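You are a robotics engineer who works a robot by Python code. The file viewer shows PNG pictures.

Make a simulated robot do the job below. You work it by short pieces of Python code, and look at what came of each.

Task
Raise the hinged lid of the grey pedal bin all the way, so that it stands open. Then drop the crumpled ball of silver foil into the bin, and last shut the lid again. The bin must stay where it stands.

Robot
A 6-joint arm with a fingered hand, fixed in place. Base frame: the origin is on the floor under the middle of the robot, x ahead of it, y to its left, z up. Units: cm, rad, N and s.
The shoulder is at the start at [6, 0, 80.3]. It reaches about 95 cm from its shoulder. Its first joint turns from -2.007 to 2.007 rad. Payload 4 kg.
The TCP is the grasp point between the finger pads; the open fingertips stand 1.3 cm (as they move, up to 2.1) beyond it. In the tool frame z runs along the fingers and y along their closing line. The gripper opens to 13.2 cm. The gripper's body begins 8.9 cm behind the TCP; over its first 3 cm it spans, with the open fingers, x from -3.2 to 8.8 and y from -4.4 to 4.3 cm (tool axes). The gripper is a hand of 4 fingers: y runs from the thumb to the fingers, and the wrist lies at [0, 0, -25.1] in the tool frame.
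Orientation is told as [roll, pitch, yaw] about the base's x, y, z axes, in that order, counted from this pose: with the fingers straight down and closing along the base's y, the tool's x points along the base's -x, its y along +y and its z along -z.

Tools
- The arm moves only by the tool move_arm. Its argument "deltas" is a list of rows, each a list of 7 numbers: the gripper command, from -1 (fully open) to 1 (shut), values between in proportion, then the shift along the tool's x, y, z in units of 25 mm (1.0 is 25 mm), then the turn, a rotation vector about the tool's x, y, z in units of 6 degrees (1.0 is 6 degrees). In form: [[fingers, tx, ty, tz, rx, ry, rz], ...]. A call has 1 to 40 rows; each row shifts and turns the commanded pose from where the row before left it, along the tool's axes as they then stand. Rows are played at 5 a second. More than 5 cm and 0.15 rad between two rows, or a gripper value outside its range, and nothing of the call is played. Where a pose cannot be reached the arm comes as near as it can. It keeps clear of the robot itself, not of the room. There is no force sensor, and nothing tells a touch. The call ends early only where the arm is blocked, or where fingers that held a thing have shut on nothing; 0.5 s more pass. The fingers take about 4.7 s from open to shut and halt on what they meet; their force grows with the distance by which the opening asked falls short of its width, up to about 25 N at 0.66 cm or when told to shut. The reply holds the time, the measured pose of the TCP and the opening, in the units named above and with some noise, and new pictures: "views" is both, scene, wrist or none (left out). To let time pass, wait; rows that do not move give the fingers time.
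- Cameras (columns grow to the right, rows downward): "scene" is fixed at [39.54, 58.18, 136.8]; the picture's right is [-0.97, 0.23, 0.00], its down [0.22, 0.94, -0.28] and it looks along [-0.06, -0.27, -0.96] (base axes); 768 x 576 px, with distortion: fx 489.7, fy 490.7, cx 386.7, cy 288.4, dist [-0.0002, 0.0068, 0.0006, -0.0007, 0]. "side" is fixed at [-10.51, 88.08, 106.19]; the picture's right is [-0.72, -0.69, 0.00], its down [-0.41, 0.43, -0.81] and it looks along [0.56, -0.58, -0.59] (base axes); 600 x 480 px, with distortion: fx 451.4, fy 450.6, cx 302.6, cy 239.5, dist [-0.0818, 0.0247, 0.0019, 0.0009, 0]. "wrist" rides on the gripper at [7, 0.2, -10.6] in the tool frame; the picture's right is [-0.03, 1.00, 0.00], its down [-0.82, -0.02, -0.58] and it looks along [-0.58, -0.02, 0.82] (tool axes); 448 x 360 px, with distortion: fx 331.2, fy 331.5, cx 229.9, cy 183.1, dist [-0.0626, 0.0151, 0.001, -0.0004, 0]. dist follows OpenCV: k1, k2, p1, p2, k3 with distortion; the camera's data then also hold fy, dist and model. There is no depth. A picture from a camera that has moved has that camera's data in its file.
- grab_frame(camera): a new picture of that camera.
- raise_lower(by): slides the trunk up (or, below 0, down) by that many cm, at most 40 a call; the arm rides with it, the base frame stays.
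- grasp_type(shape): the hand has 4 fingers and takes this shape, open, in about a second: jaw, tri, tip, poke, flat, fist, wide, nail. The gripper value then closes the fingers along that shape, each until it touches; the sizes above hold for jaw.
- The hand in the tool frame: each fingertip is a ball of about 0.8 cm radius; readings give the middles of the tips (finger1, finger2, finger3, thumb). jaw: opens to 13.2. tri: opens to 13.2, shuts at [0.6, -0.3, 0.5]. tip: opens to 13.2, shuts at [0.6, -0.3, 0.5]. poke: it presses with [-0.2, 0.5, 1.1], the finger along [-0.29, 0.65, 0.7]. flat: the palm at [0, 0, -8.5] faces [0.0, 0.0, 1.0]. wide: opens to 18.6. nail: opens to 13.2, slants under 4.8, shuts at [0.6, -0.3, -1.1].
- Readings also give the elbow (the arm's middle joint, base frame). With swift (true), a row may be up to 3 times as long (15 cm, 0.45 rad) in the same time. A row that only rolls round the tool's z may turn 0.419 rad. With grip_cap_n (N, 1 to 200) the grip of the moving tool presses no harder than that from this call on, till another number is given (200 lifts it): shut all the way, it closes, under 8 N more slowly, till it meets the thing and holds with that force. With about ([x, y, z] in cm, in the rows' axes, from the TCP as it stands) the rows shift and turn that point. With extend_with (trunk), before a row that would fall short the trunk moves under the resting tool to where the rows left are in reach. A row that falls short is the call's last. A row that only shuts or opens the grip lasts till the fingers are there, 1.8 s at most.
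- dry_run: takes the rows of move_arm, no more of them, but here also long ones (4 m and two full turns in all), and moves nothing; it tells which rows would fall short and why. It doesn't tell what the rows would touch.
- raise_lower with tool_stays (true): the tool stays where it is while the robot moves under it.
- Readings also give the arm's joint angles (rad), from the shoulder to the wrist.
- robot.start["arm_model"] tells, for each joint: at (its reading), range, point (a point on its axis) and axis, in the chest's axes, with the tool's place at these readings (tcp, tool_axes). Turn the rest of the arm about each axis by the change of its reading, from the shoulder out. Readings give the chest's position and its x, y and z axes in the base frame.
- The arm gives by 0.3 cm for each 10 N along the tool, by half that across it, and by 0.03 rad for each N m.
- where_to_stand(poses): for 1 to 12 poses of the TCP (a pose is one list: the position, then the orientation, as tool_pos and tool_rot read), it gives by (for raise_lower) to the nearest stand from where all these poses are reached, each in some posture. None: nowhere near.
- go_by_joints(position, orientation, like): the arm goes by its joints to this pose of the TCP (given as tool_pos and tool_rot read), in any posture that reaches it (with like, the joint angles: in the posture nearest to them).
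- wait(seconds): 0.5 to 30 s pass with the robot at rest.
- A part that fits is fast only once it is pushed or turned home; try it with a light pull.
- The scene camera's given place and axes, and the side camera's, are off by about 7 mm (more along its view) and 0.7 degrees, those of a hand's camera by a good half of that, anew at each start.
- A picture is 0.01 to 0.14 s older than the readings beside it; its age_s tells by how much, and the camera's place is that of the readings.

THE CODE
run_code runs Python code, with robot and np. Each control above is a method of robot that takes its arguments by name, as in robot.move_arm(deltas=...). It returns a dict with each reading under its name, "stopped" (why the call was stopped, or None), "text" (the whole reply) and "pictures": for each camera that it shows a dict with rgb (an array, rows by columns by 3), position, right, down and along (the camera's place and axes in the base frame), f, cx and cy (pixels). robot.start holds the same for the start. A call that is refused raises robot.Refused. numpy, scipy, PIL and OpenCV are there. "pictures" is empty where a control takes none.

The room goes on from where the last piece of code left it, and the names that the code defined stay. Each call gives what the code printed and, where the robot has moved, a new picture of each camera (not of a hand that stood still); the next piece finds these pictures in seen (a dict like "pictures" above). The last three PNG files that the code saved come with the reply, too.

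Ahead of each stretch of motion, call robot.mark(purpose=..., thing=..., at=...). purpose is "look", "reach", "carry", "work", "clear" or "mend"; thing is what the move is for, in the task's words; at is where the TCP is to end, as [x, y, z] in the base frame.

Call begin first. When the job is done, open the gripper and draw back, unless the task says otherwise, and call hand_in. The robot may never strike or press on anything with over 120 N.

Request:
begin()

```text
The code runs in /workdir/runs/start0.
time_s: 0.0
tool_pos: [3.11, 45.11, 75.63]
tool_rot: [0.0, 0.001, 0.001]
grip_width: 13.21
shape: jaw
fingertips: [[1.84, 7.41, 0.53], [-1.8, 7.45, 0.47], [-1.8, -7.41, 0.44], [1.8, -7.41, 0.55]]
joint angles: [-1.634, 0.394, 0.0, 1.784, 0.0, 0.965, 0.065]
elbow: [4.94, 18.18, 114.59]
trunk travel left (down, up): [-51.0, 48.0]
chest position: [-0.02, -0.09, 80.25]
chest axes: [[1.0, -0.0004, 0.0], [0.0004, 1.0, 0.0], [0.0, 0.0, 1.0]]
at 0 s; pictures: scene, wrist, side
```

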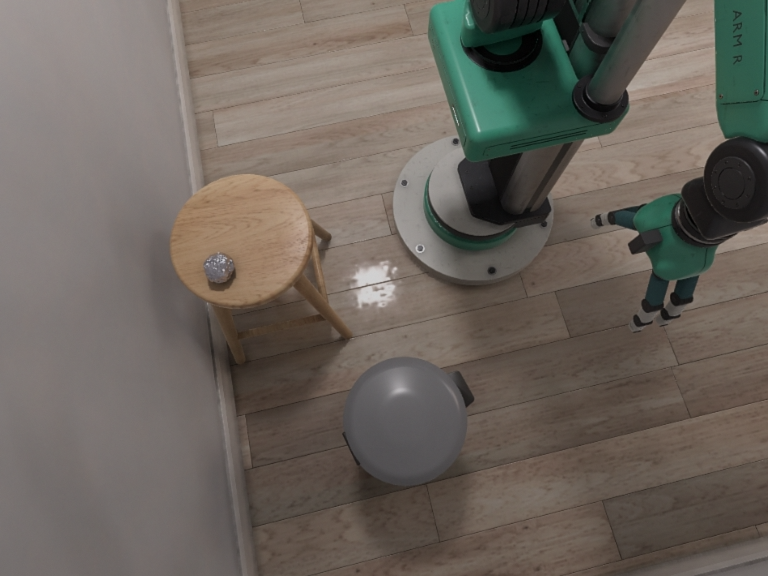

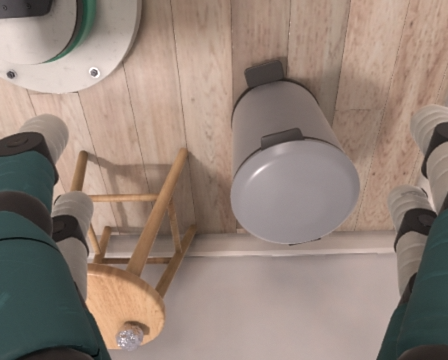

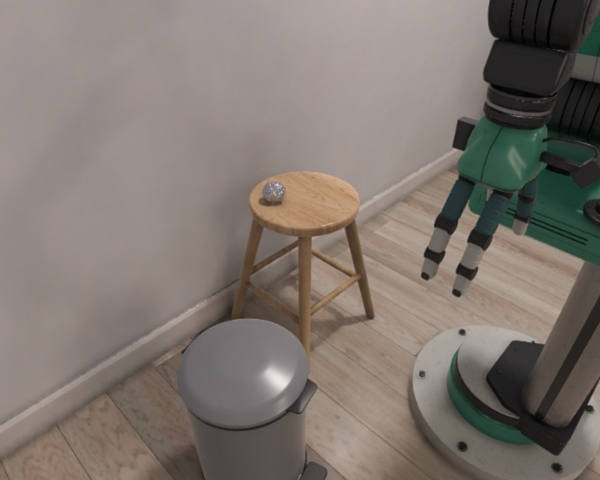

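```python
import cv2, numpy as np
from PIL import Image
S=robot.start
print(S.keys())
for k,v in S.items():
    if k not in('pictures',): print(k,v)
for n,p in S['pictures'].items():
    print(n,{k:v for k,v in p.items() if k!='rgb'})
def crop(p,box,s,name):
    im=Image.fromarray(p['rgb'] if isinstance(p,dict) else p).crop(box)
    im=im.resize((im.width*s,im.height*s),Image.BICUBIC); im.save(name)
P0=S['pictures']
crop(P0['scene'],(320,335,500,505),6,'a.png')
crop(P0['side'],(160,300,350,480),6,'b.png')
crop(P0['wrist'],(210,45,380,260),5,'c.png')
```

```text
dict_keys(['stopped', 'text', 'time_s', 'tool_pos', 'tool_rot', 'grip_width', 'shape', 'fingertips', 'joint angles', 'elbow', 'trunk travel left (down, up)', 'chest position', 'chest axes', 'pictures', 'arm_model'])
stopped None
text time_s: 0.0
tool_pos: [3.11, 45.11, 75.63]
tool_rot: [0.0, 0.001, 0.001]
grip_width: 13.21
shape: jaw
fingertips: [[1.84, 7.41, 0.53], [-1.8, 7.45, 0.47], [-1.8, -7.41, 0.44], [1.8, -7.41, 0.55]]
joint angles: [-1.634, 0.394, 0.0, 1.784, 0.0, 0.965, 0.065]
elbow: [4.94, 18.18, 114.59]
trunk travel left (down, up): [-51.0, 48.0]
chest position: [-0.02, -0.09, 80.25]
chest axes: [[1.0, -0.0004, 0.0], [0.0004, 1.0, 0.0], [0.0, 0.0, 1.0]]
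time_s 0.0
tool_pos [3.11, 45.11, 75.63]
tool_rot [0.0, 0.001, 0.001]
grip_width 13.21
shape jaw
fingertips [[1.84, 7.41, 0.53], [-1.8, 7.45, 0.47], [-1.8, -7.41, 0.44], [1.8, -7.41, 0.55]]
joint angles [-1.634, 0.394, 0.0, 1.784, 0.0, 0.965, 0.065]
elbow [4.94, 18.18, 114.59]
trunk travel left (down, up) [-51.0, 48.0]
chest position [-0.02, -0.09, 80.25]
chest axes [[1.0, -0.0004, 0.0], [0.0004, 1.0, 0.0], [0.0, 0.0, 1.0]]
arm_model {'at': [-1.63433, 0.39375, 0.0, 1.78303, 0.0, 0.96482, 0.06388], 'range': [[-1.95477, 1.95477], [-0.31416, 2.70526], [0.0, 0.0], [0.03491, 2.56563], [-2.86234, 2.86234], [-2.00713, 2.00713], [-3.00197, 3.00197]], 'point': [[6.0, 0.0, -10.0], [6.0, 0.0, 0.0], [5.72, 4.48, 10.8], [4.83, 18.36, 34.57], [4.2, 28.36, 32.16], [3.13, 45.1, 20.54], [3.13, 45.1, 13.54]], 'axis': [[0.0, 0.0, -1.0], [-0.998, -0.0635, 0.0], [0.0, 0.0, 0.0], [-0.998, -0.0635, 0.0], [-0.0522, 0.8203, -0.5695], [-0.998, -0.0635, 0.0], [0.0, 0.0, -1.0]], 'slides': [False, False, False, False, False, False, False], 'tcp': [3.13, 45.1, -4.59], 'tool_axes': [[-1.0, 0.0004, 0.0], [0.0004, 1.0, 0.0], [0.0, 0.0, -1.0]]}
scene {'position': array([ 39.54,  58.18, 136.8 ]), 'right': array([-0.974 ,  0.2266,  0.    ]), 'down': array([ 0.2176,  0.9354, -0.2787]), 'along': array([-0.0631, -0.2715, -0.9604]), 'f': 489.7, 'cx': 386.7, 'cy': 288.4, 'fy': 490.7, 'dist': array([-0.0002,  0.0068,  0.0006, -0.0007,  0.    ]), 'model': 'radial', 'age_s': 0.051}
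wrist {'position': array([-3.88, 45.13, 86.24]), 'right': array([ 2.550e-02,  9.997e-01, -2.000e-04]), 'down': array([ 0.8152, -0.0206,  0.5787]), 'along': array([ 0.5785, -0.0149, -0.8155]), 'f': 331.2, 'cx': 229.9, 'cy': 183.1, 'fy': 331.5, 'dist': array([-0.0626,  0.0151,  0.001 , -0.0004,  0.    ]), 'model': 'radial', 'age_s': 0.04}
side {'position': array([-10.51,  88.08, 106.19]), 'right': array([-0.723 , -0.6908,  0.    ]), 'down': array([-0.4067,  0.4257, -0.8083]), 'along': array([ 0.5584, -0.5844, -0.5888]), 'f': 451.4, 'cx': 302.6, 'cy': 239.5, 'fy': 450.6, 'dist': array([-0.0818,  0.0247,  0.0019,  0.0009,  0.    ]), 'model': 'radial', 'age_s': 0.068}
at 0 s; pictures: a.png, b.png, c.png
```

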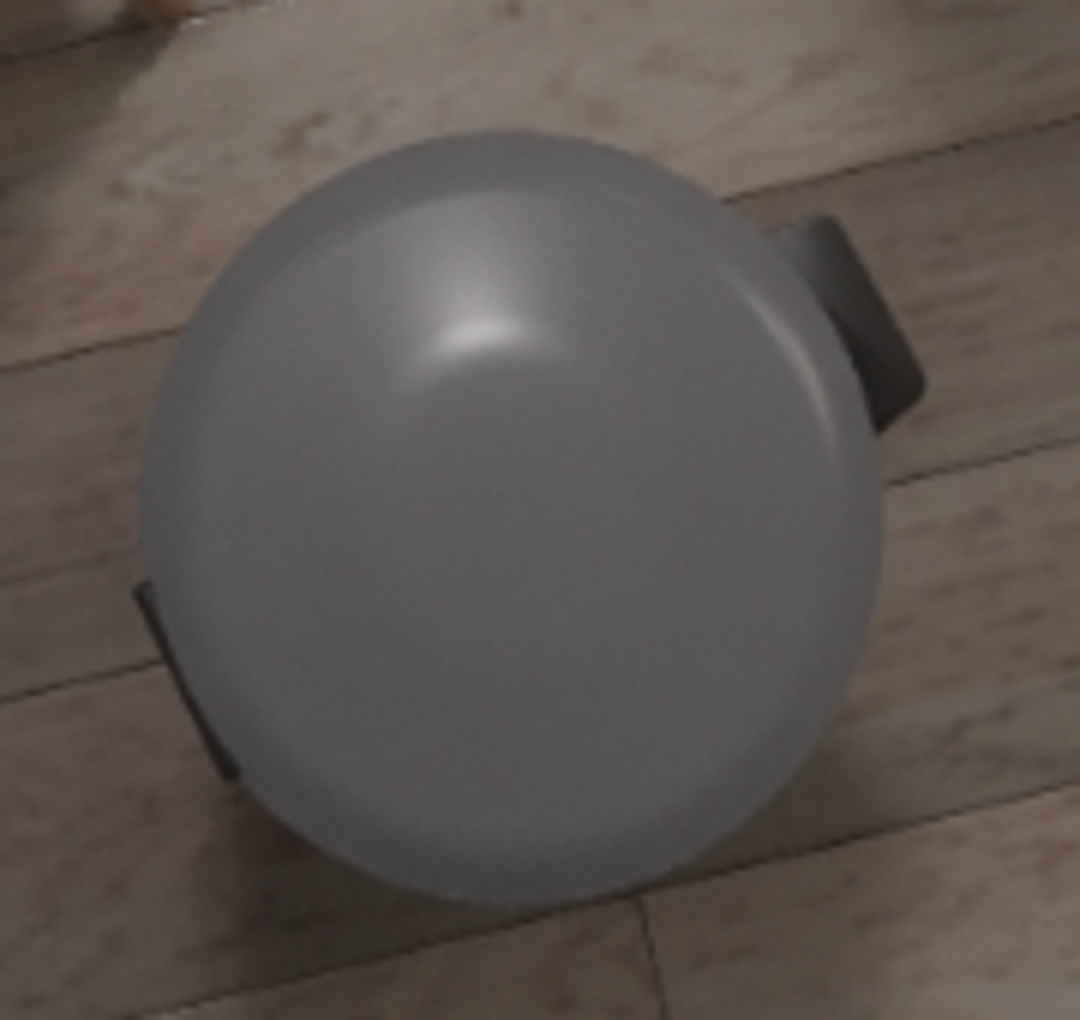

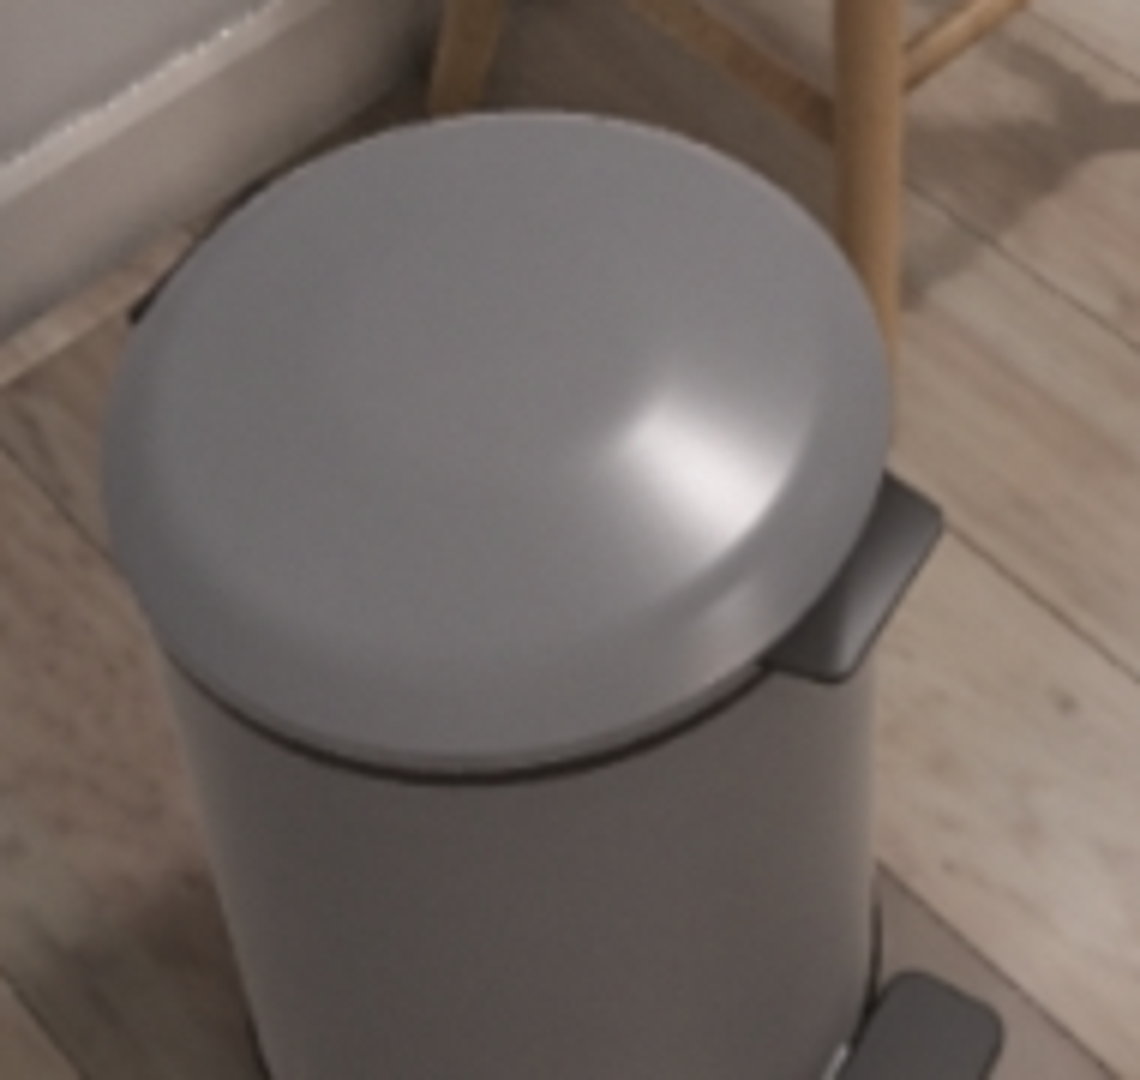

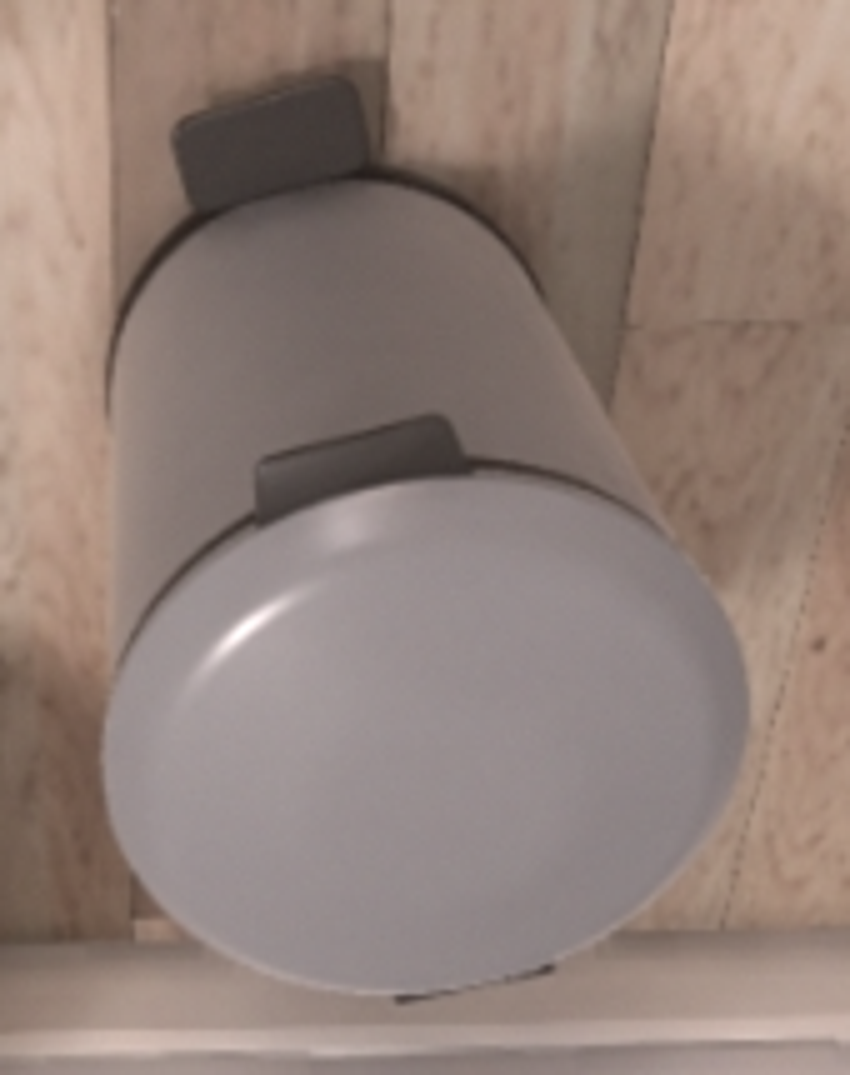

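```python
from scipy.spatial.transform import Rotation as Rot
from scipy.optimize import least_squares
np.set_printoptions(precision=3,suppress=True,linewidth=150)
def KM(c): return np.array([[c['f'],0,c['cx']],[0,c.get('fy',c['f']),c['cy']],[0,0,1.]])
def RM(c): return np.array([c['right'],c['down'],c['along']])
def ray(c,uv):
    n=cv2.undistortPoints(np.array(uv,float).reshape(1,1,2),KM(c),np.array(c['dist'],float)).ravel()
    d=RM(c).T@np.array([n[0],n[1],1]); return np.array(c['position'],float),d/np.linalg.norm(d)
def proj(c,X):
    X=np.atleast_2d(np.array(X,float)); Y=(X-c['position'])@RM(c).T
    uv,_=cv2.projectPoints(Y,np.zeros(3),np.zeros(3),KM(c),np.array(c['dist'],float)); return uv.reshape(-1,2)
def onz(c,uv,z):
    o,d=ray(c,uv); return o+d*(z-o[2])/d[2]
def tri(obs):
    A=np.zeros((3,3));b=np.zeros(3);rs=[]
    for c,uv in obs:
        o,d=ray(c,uv);M=np.eye(3)-np.outer(d,d);A+=M;b+=M@o;rs.append((o,M))
    X=np.linalg.solve(A,b); return X,np.array([np.linalg.norm(M@(X-o)) for o,M in rs])
def un(box,s,p): return (box[0]+(p[0]+.5)/s-.5,box[1]+(p[1]+.5)/s-.5)
sc=lambda p:un((320,335),6,p); sd=lambda p:un((160,300),6,p); wr=lambda p:un((210,45),5,p)
C,D,W=P0['scene'],P0['side'],P0['wrist']
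pts={'tab -y':[(C,sc((829,211))),(D,sd((946,514))),(W,wr((253,460)))],
'tab +y':[(C,sc((929,390))),(D,sd((842,684))),(W,wr((446,410)))],
'tabroot -y':[(C,sc((765,236))),(D,sd((886,470))),(W,wr((258,524)))],
'tabroot +y':[(C,sc((879,433))),(D,sd((760,662))),(W,wr((472,472)))],
'hinge -y':[(C,sc((134,590))),(D,sd((255,181))),(W,wr((396,1003)))],
'hinge +y':[(C,sc((229,783))),(D,sd((128,317))),(W,wr((554,971)))],
'ball':[(C,(219,268)),(D,(274,192)),(W,(129.5,336))]}
for k,o in pts.items():
    print(k,*tri(o),'|',tri(o[:2])[0],tri([o[0],o[2]])[0],tri(o[1:])[0])
crop(C,(160,160,340,330),6,'a.png')
crop(D,(235,160,375,260),8,'b.png')
crop(W,(80,260,180,360),8,'c.png')
```

```text
tab -y [22.558 49.631 35.844] [0.19  0.22  0.214] | [22.626 49.717 36.18 ] [22.577 49.704 35.318] [22.418 49.583 36.049]
tab +y [20.84  56.082 35.791] [0.248 0.235 0.205] | [20.907 56.156 36.13 ] [20.873 56.225 35.214] [20.678 55.987 36.031]
tabroot -y [24.919 49.887 36.07 ] [0.272 0.247 0.209] | [24.966 50.002 36.446] [24.977 49.984 35.508] [24.754 49.797 36.291]
tabroot +y [22.988 57.159 35.997] [0.117 0.122 0.125] | [23.011 57.228 36.246] [22.982 57.215 35.731] [22.98  57.096 35.999]
hinge -y [48.203 56.438 36.63 ] [0.119 0.302 0.28 ] | [48.121 56.548 37.191] [48.23  56.493 36.207] [48.338 56.36  36.5  ]
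hinge +y [46.4   62.94  36.659] [0.117 0.24  0.228] | [46.346 62.996 37.104] [46.438 63.029 36.29 ] [46.435 62.877 36.619]
ball [63.721 21.489 48.089] [0.469 0.652 0.401] | [63.505 21.767 48.767] [64.152 21.486 47.364] [62.784 21.767 48.662]
at 0 s; pictures: a.png, b.png, c.png
```

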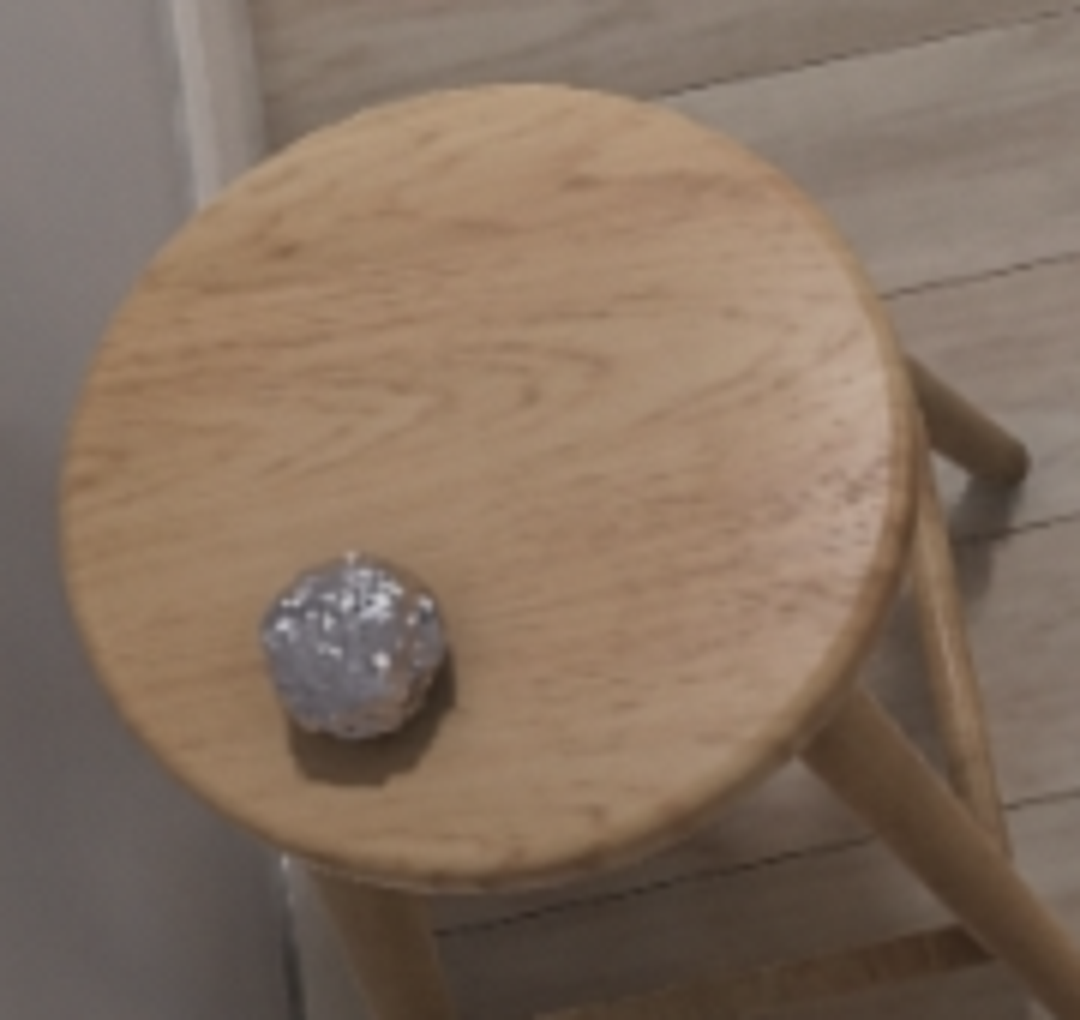

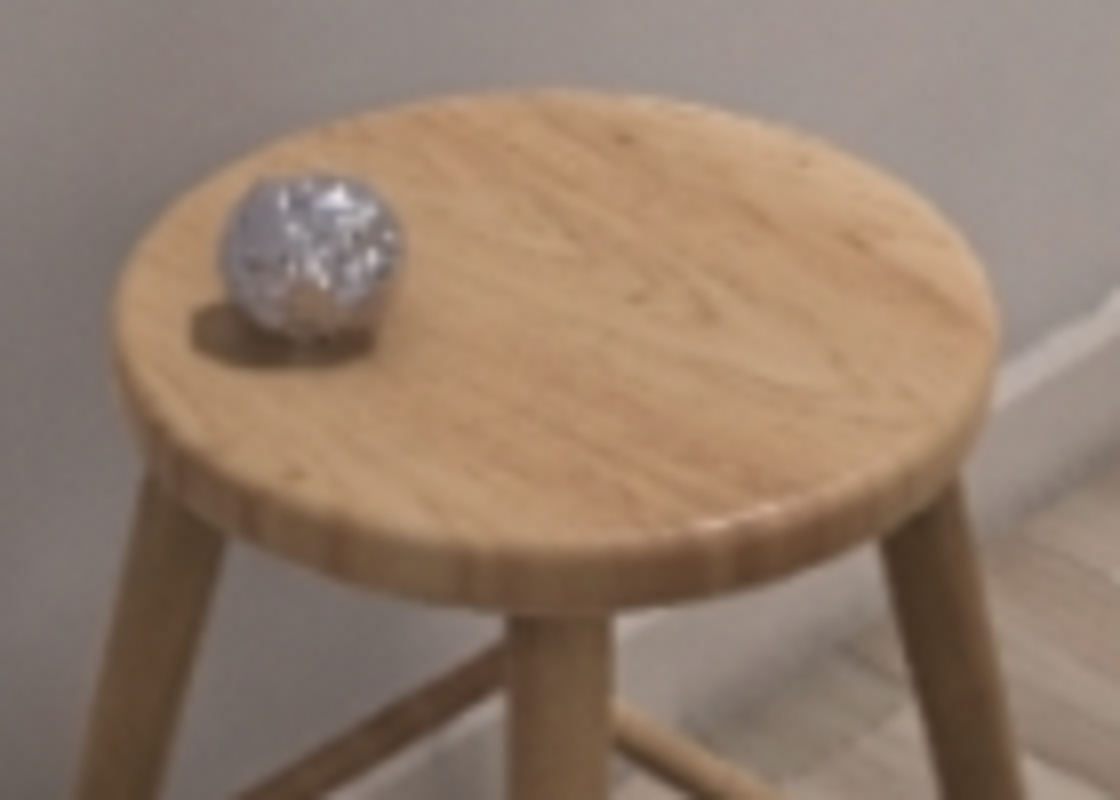

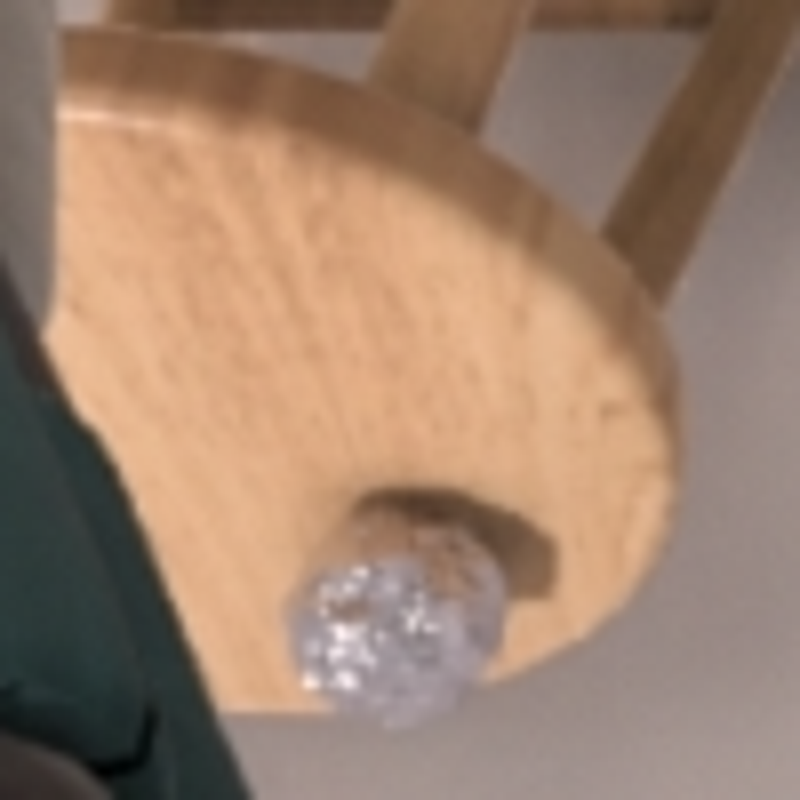

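```python
crop(C,(570,180,730,350),6,'a.png')
crop(D,(400,150,570,310),6,'b.png')
crop(W,(0,0,448,360),3,'c.png')
```

```text
at 0 s; pictures: a.png, b.png, c.png
```

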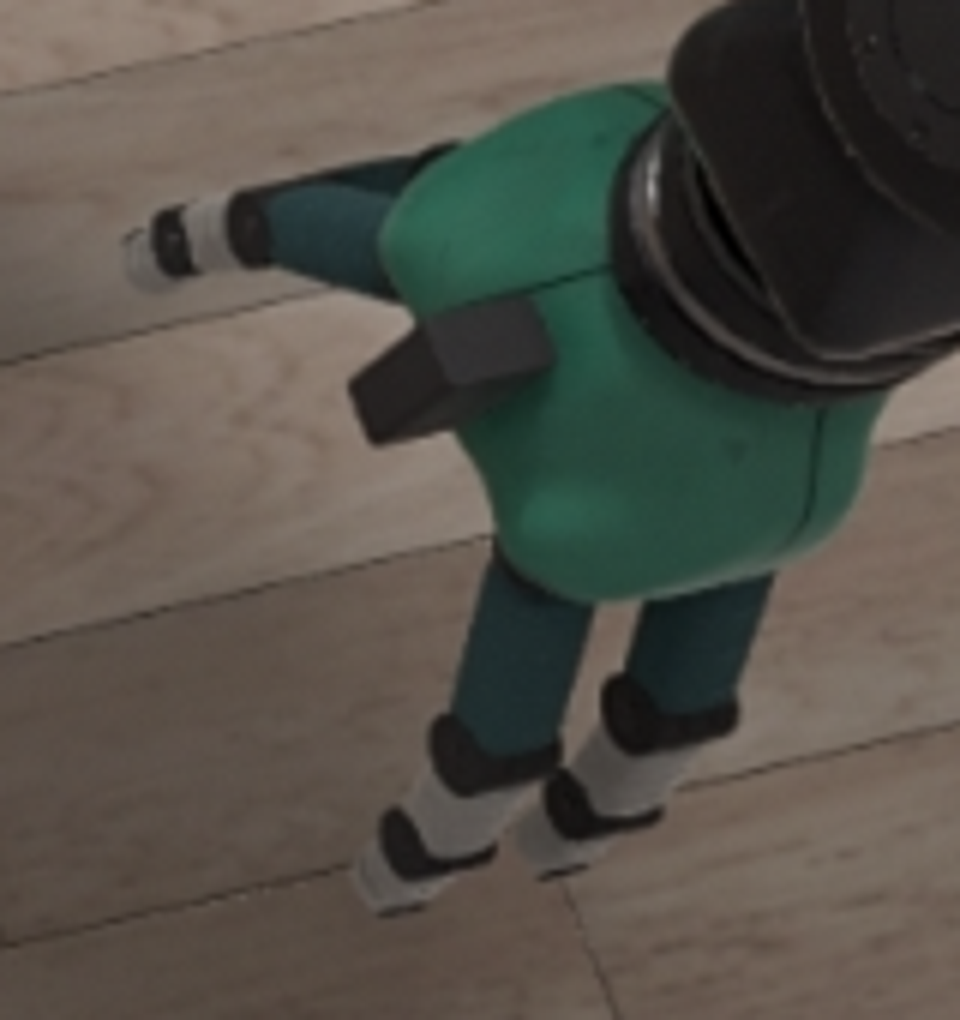

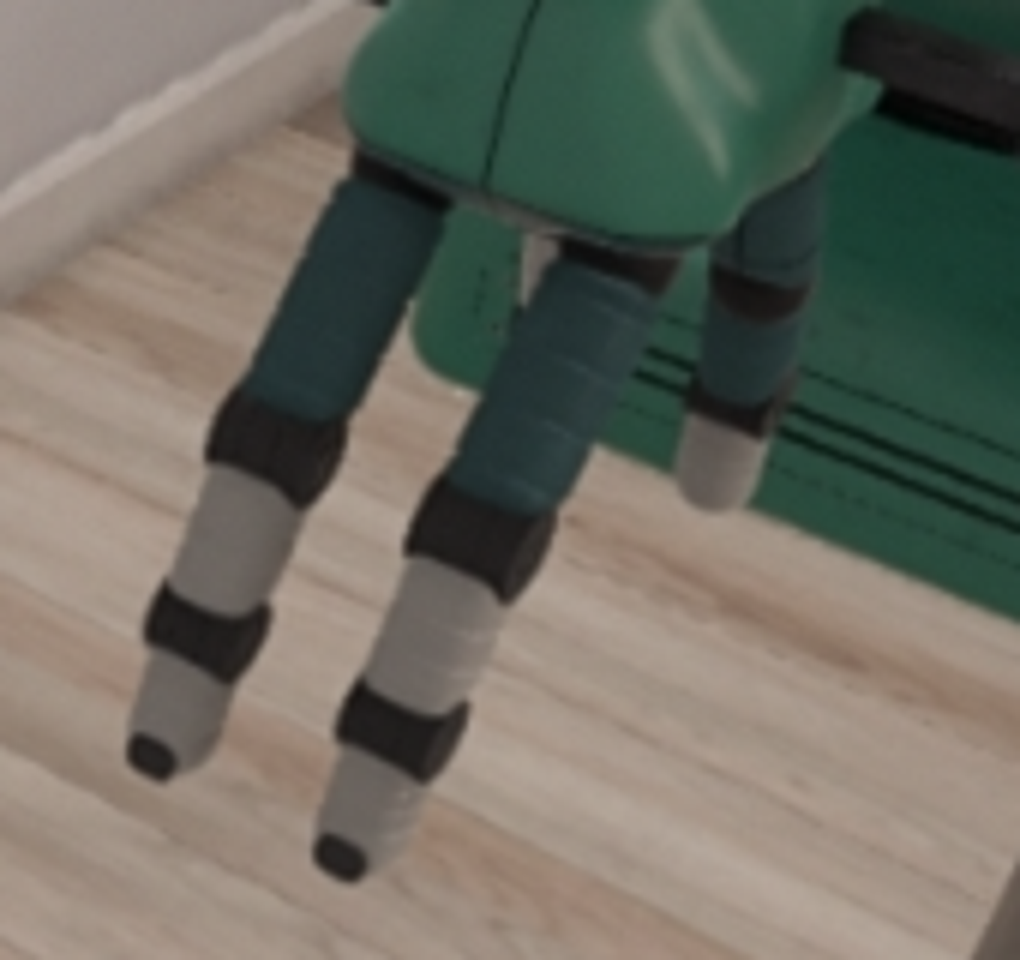

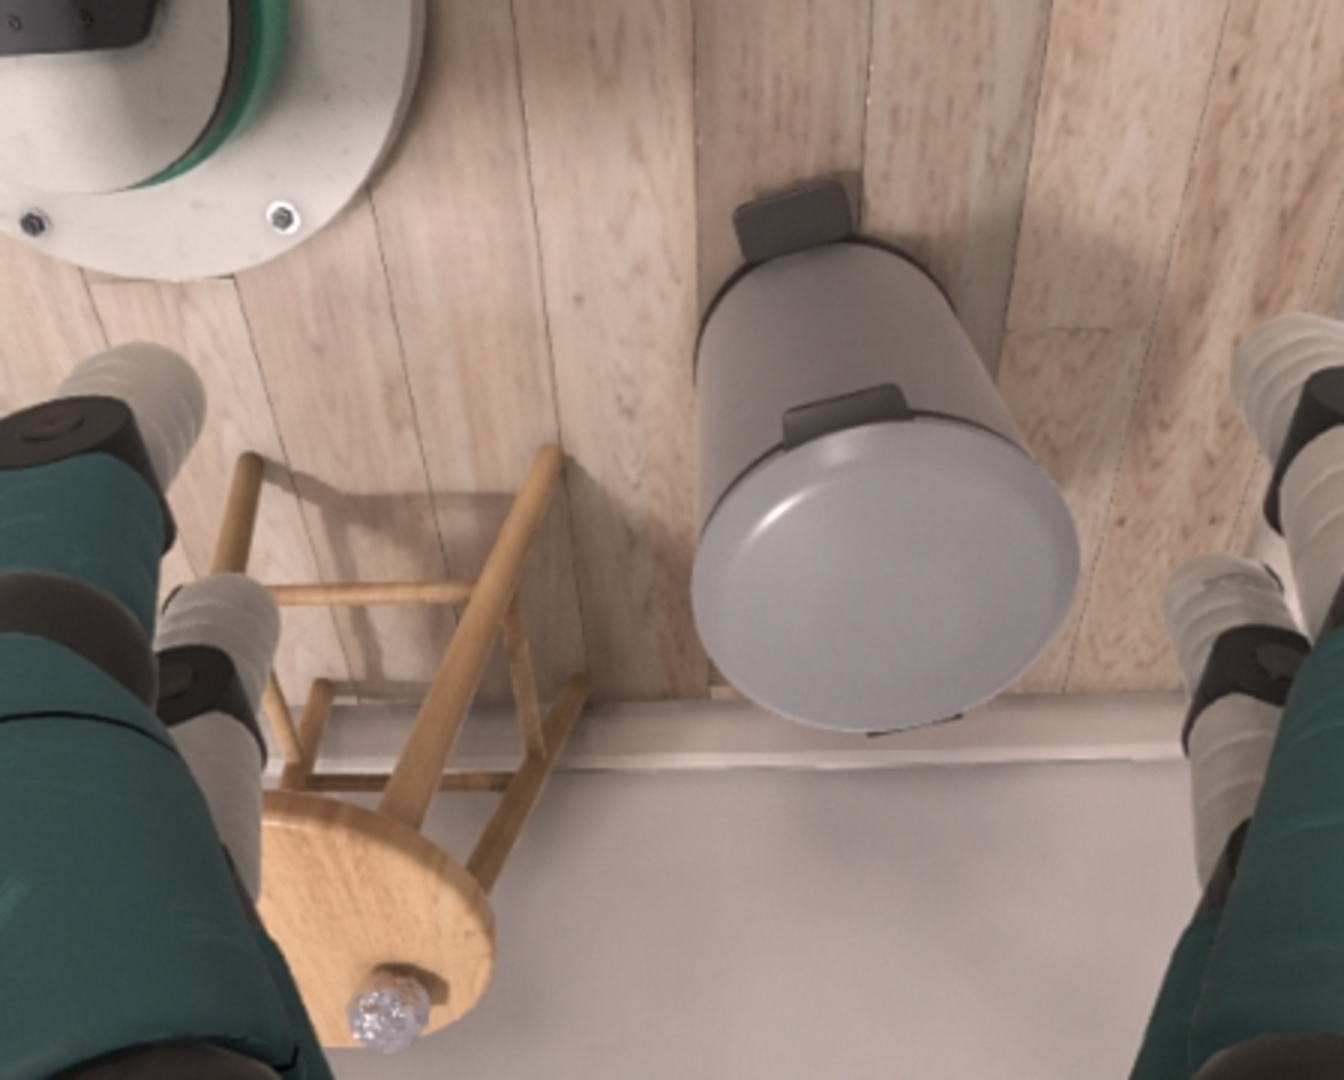

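```python
crop(C,(220,120,580,400),4,'d.png')
crop(D,(290,260,600,480),4,'e.png')
crop(W,(0,0,220,180),6,'f.png')
```

```text
at 0 s; pictures: d.png, e.png, f.png
```

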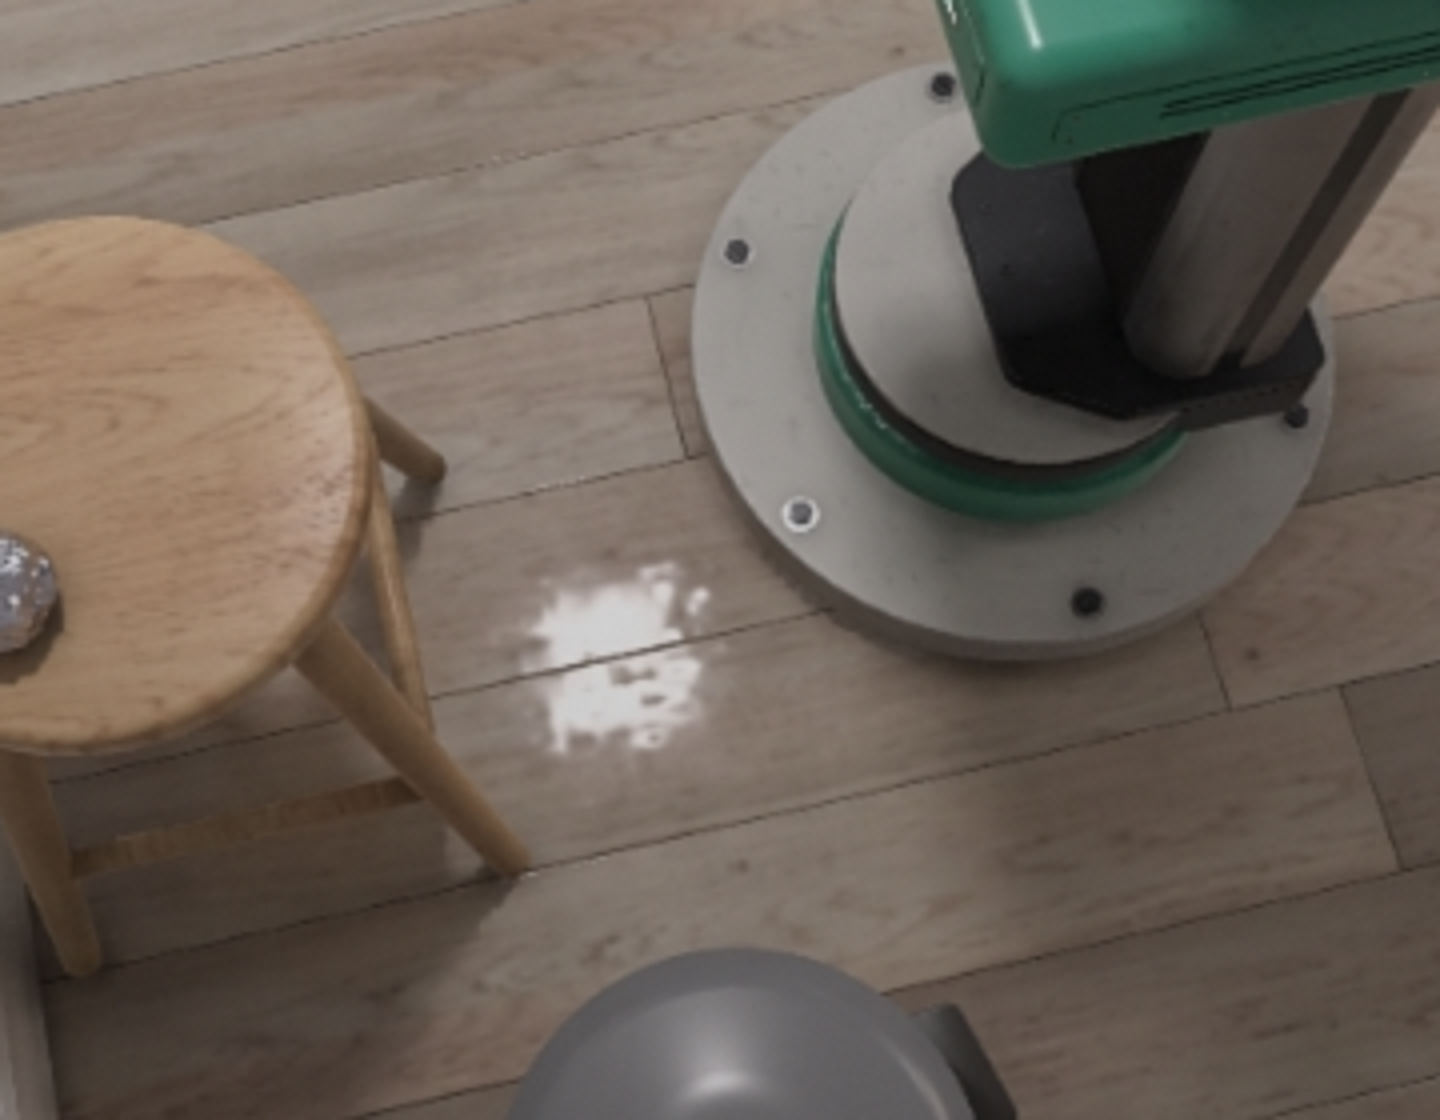

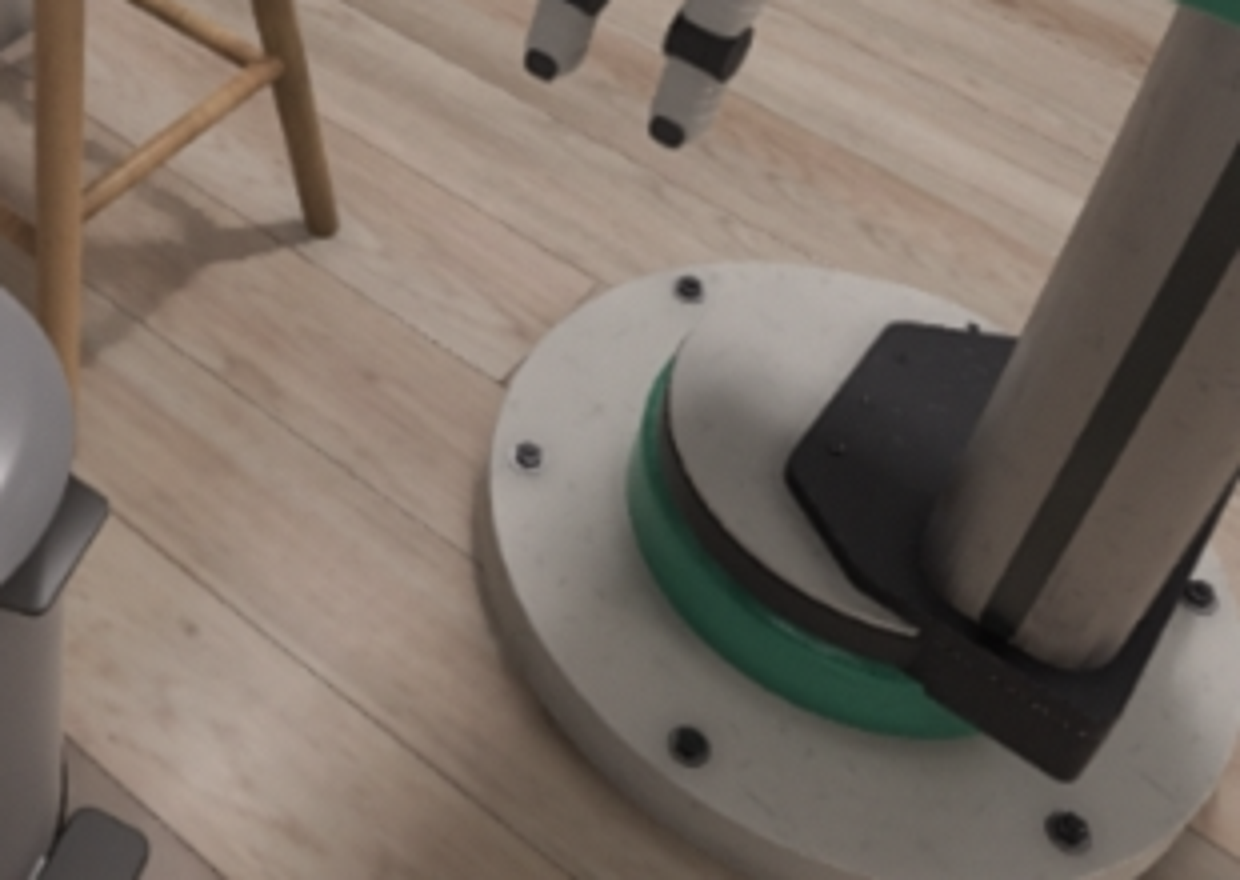

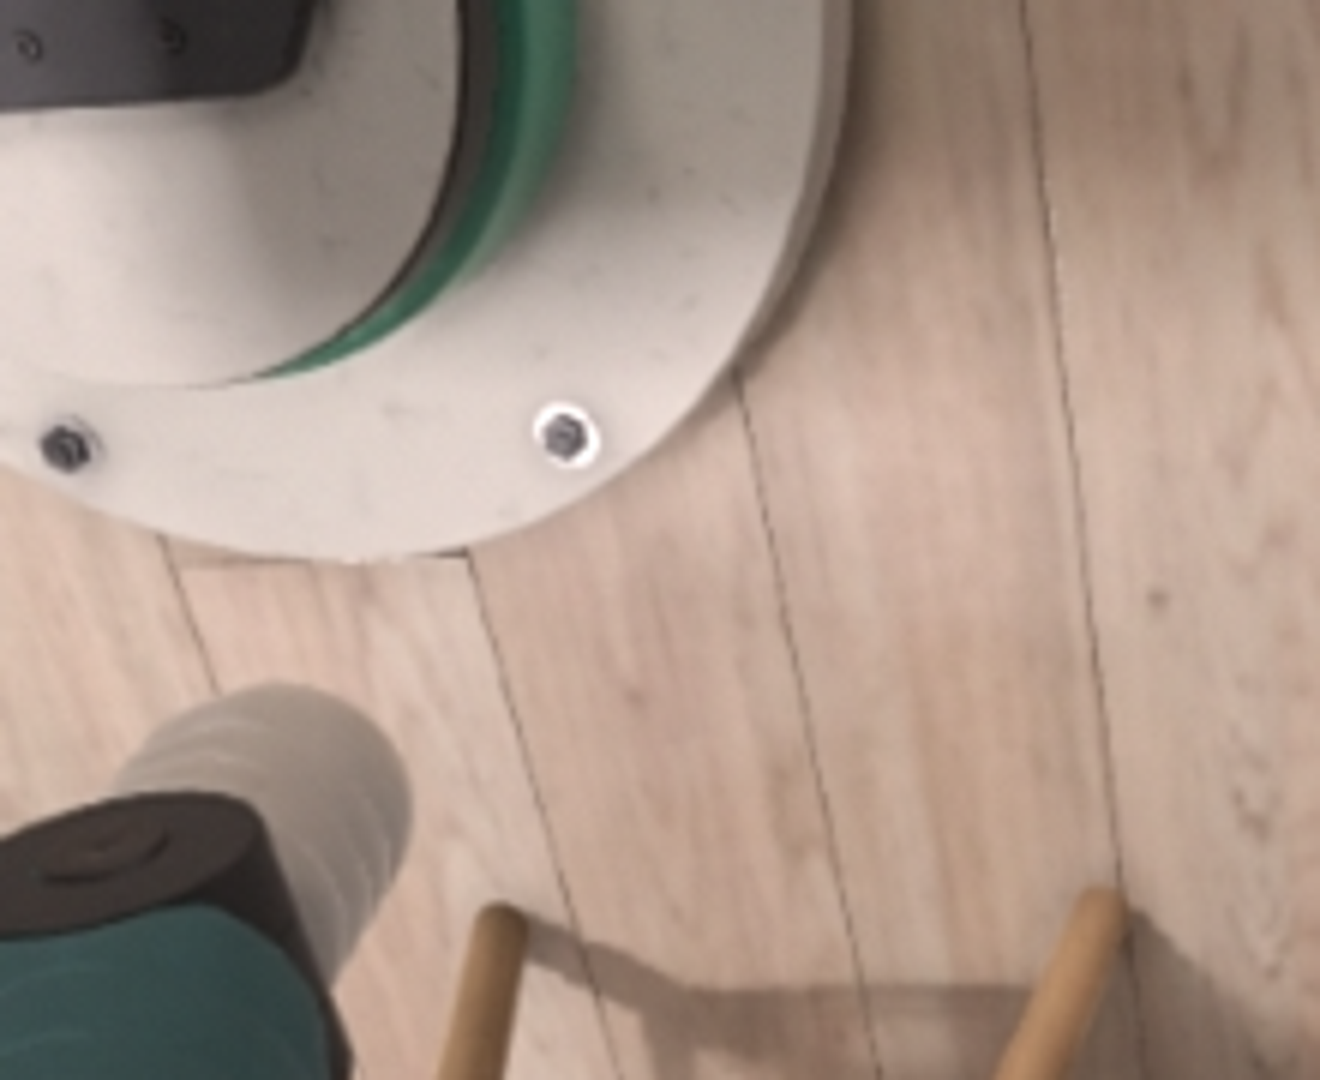

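```python
R0=np.diag([-1.,1,-1])
def toolR(rpy): return Rot.from_euler('xyz',rpy).as_matrix()@R0
def rpy(R): return Rot.from_matrix(R@R0.T).as_euler('xyz')
def adj(c,p):
    c2=dict(c); R=RM(c); U,_,Vt=np.linalg.svd(R); R=U@Vt
    c2['position']=np.array(c['position'])+R.T@p[:3]
    R2=Rot.from_rotvec(p[3:]).as_matrix()@R
    c2['right'],c2['down'],c2['along']=R2; return c2
def tipsW(r): return np.array(r['tool_pos'])+np.array(r['fingertips'])@toolR(r['tool_rot']).T
d_=lambda p:un((220,120),4,p); e_=lambda p:un((290,260),4,p); f_=lambda p:un((0,0),6,p); w3=lambda p:un((0,0),3,p)
a_=lambda p:un((570,180),6,p); b_=lambda p:un((400,150),6,p)
# observations: (camname, cam, pointname, uv, sigma)
OB=[]
def ob(n,c,k,uv,s=0.5): OB.append((n,c,k,np.array(uv,float),s))
for k,o in pts.items():
    if k=='ball': continue
    for n,(c,uv) in zip(['scene','side','wrist'],o): ob(n,c,k,uv,0.8)
ob('scene',C,'ball',un((160,160),6,(355,647)),.6);ob('side',D,'ball',un((235,160),8,(312,256)),.6);ob('wrist',W,'ball',un((80,260),8,(396,616)),.6)
for k,a,b,c in [('b30',(801,513),(527,454),(565,438)),('b-30',(737,251),(688,286),(65,448)),('b90',(1087,602),(689,745),None),('b150',(1296,415),(1068,829),None),('b-90',(942,85),None,None),('b-150',None,(1199,593),None),
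   ('F1',(688,458),(503,382),(467,553)),('F2',(741,866),(189,628),(1158,598))]:
    if a: ob('scene',C,k,d_(a))
    if b: ob('side',D,k,e_(b))
    if c: ob('wrist',W,k,f_(c))
KN={}
T0=tipsW(S)
for i in range(4): KN['t%d'%i]=T0[i]
print('pred scene',(proj(C,T0)-[570,180]+.5)*6,'side',(proj(D,T0)-[400,150]+.5)*6,'wrist',(proj(W,T0)+.5)*3)
ob('scene',C,'t0',a_((556,843)),1.2);ob('scene',C,'t1',a_((390,878)),1.2);ob('scene',C,'t2',a_((156,260)),1.2)
ob('side',D,'t0',b_((360,835)),1.2);ob('side',D,'t1',b_((174,733)),1.2);ob('side',D,'t3',b_((716,474)),1.2)
ob('wrist',W,'t3',w3((140,405)),3);ob('wrist',W,'t2',w3((228,622)),3);ob('wrist',W,'t1',w3((1217,603)),3);ob('wrist',W,'t0',w3((1298,374)),3)
CAL={n:np.zeros(6) for n in('scene','side','wrist')}
def bundle():
    names=sorted({o[2] for o in OB if o[2] not in KN and not(o[2][0]=='b' and o[2][1] in '-0123456789')})
    X0=[tri([(o[1],o[3]) for o in OB if o[2]==k])[0] for k in names]
    def unp(x):
        cal={n:x[6*i:6*i+6] for i,n in enumerate(('scene','side','wrist'))}
        P=dict(KN);P.update({k:x[22+3*i:25+3*i] for i,k in enumerate(names)})
        for a in(30,-30,90,-90,150,-150): P['b%d'%a]=np.array([x[20]+x[18]*np.cos(np.radians(a)),x[21]+x[18]*np.sin(np.radians(a)),x[19]])
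        return cal,P
    def res(x):
        cal,P=unp(x);r=[]
        for n,c,k,uv,s in OB: r+=list((proj(adj(c,cal[n]),P[k])[0]-uv)/s)
        for n in cal:
            f=0.55 if n=='wrist' else 1
            r+=list(cal[n]/(f*np.array([.5,.5,.8,.009,.009,.009])))
        r+=[P[k][2]/.05 for k in names if k[0]=='F']+[x[20]/3,x[21]/.1]
        return np.array(r)
    s=least_squares(res,np.r_[np.zeros(18),20,5,0,0,np.ravel(X0)],x_scale='jac')
    cal,P=unp(s.x);CAL.update(cal)
    print('cost',s.cost,len(s.fun),'bolts',s.x[18:22]);print(cal)
    cov=np.sqrt(np.diag(np.linalg.inv(s.jac.T@s.jac)))
    for i,k in enumerate(names): print(k,P[k],cov[22+3*i:25+3*i])
    for i,o in enumerate(OB):
        if np.abs(s.fun[2*i:2*i+2]).max()>1.5: print('  res',o[0],o[2],s.fun[2*i:2*i+2]*o[4])
    return P
PP=bundle()
Cc,Dc,Wc=adj(C,CAL['scene']),adj(D,CAL['side']),adj(W,CAL['wrist'])
print('skirting foot',onz(Cc,(258,560),0),onz(Cc,(195,110),0),onz(Wc,w3((1100,692)),0),'left wall',onz(Cc,(700,551),0))
print('block',tri([(Cc,a_((350,385))),(Dc,(454,146))]),tri([(Cc,a_((370,443))),(Dc,(453,146))]))
```

```text
pred scene [[575.866 820.254]
 [418.544 859.15 ]
 [179.067 235.212]
 [325.88  204.196]] side [[362.058 845.756]
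 [175.756 748.89 ]
 [541.385 414.828]
 [704.893 486.8  ]] wrist [[1300.487  356.041]
 [1224.483  592.454]
 [ 195.213  615.08 ]
 [ 110.641  386.521]]
cost 27.07595971699835 120 bolts [21.549  4.891  0.414  0.023]
{'scene': array([ 0.319,  0.186, -0.945, -0.003,  0.004,  0.016]), 'side': array([0.732, 0.169, 0.253, 0.009, 0.013, 0.02 ]), 'wrist': array([-0.248, -0.087, -0.379, -0.005, -0.005,  0.01 ])}
F1 [25.618  2.844  0.001] [0.282 0.195 0.05 ]
F2 [28.561 34.153 -0.005] [0.264 0.171 0.05 ]
ball [64.845 21.538 46.875] [0.306 0.187 0.245]
hinge +y [46.086 63.487 35.666] [0.272 0.163 0.287]
hinge -y [48.062 56.932 35.568] [0.279 0.159 0.29 ]
tab +y [20.293 56.136 35.26 ] [0.181 0.131 0.26 ]
tab -y [22.171 49.652 35.19 ] [0.19  0.13  0.266]
tabroot +y [22.461 57.264 35.405] [0.187 0.134 0.26 ]
tabroot -y [24.556 49.939 35.379] [0.197 0.132 0.266]
skirting foot [77.27  81.889  0.   ] [ 79.31  -53.392   0.   ] [77.801 92.55   0.   ] left wall [-32.266 103.29    0.   ]
block (array([ 8.529, 44.627, 85.907]), array([0.274, 0.274])) (array([ 8.419, 45.664, 86.129]), array([0.015, 0.015]))
at 0 s; pictures: none, as the robot has not moved
```

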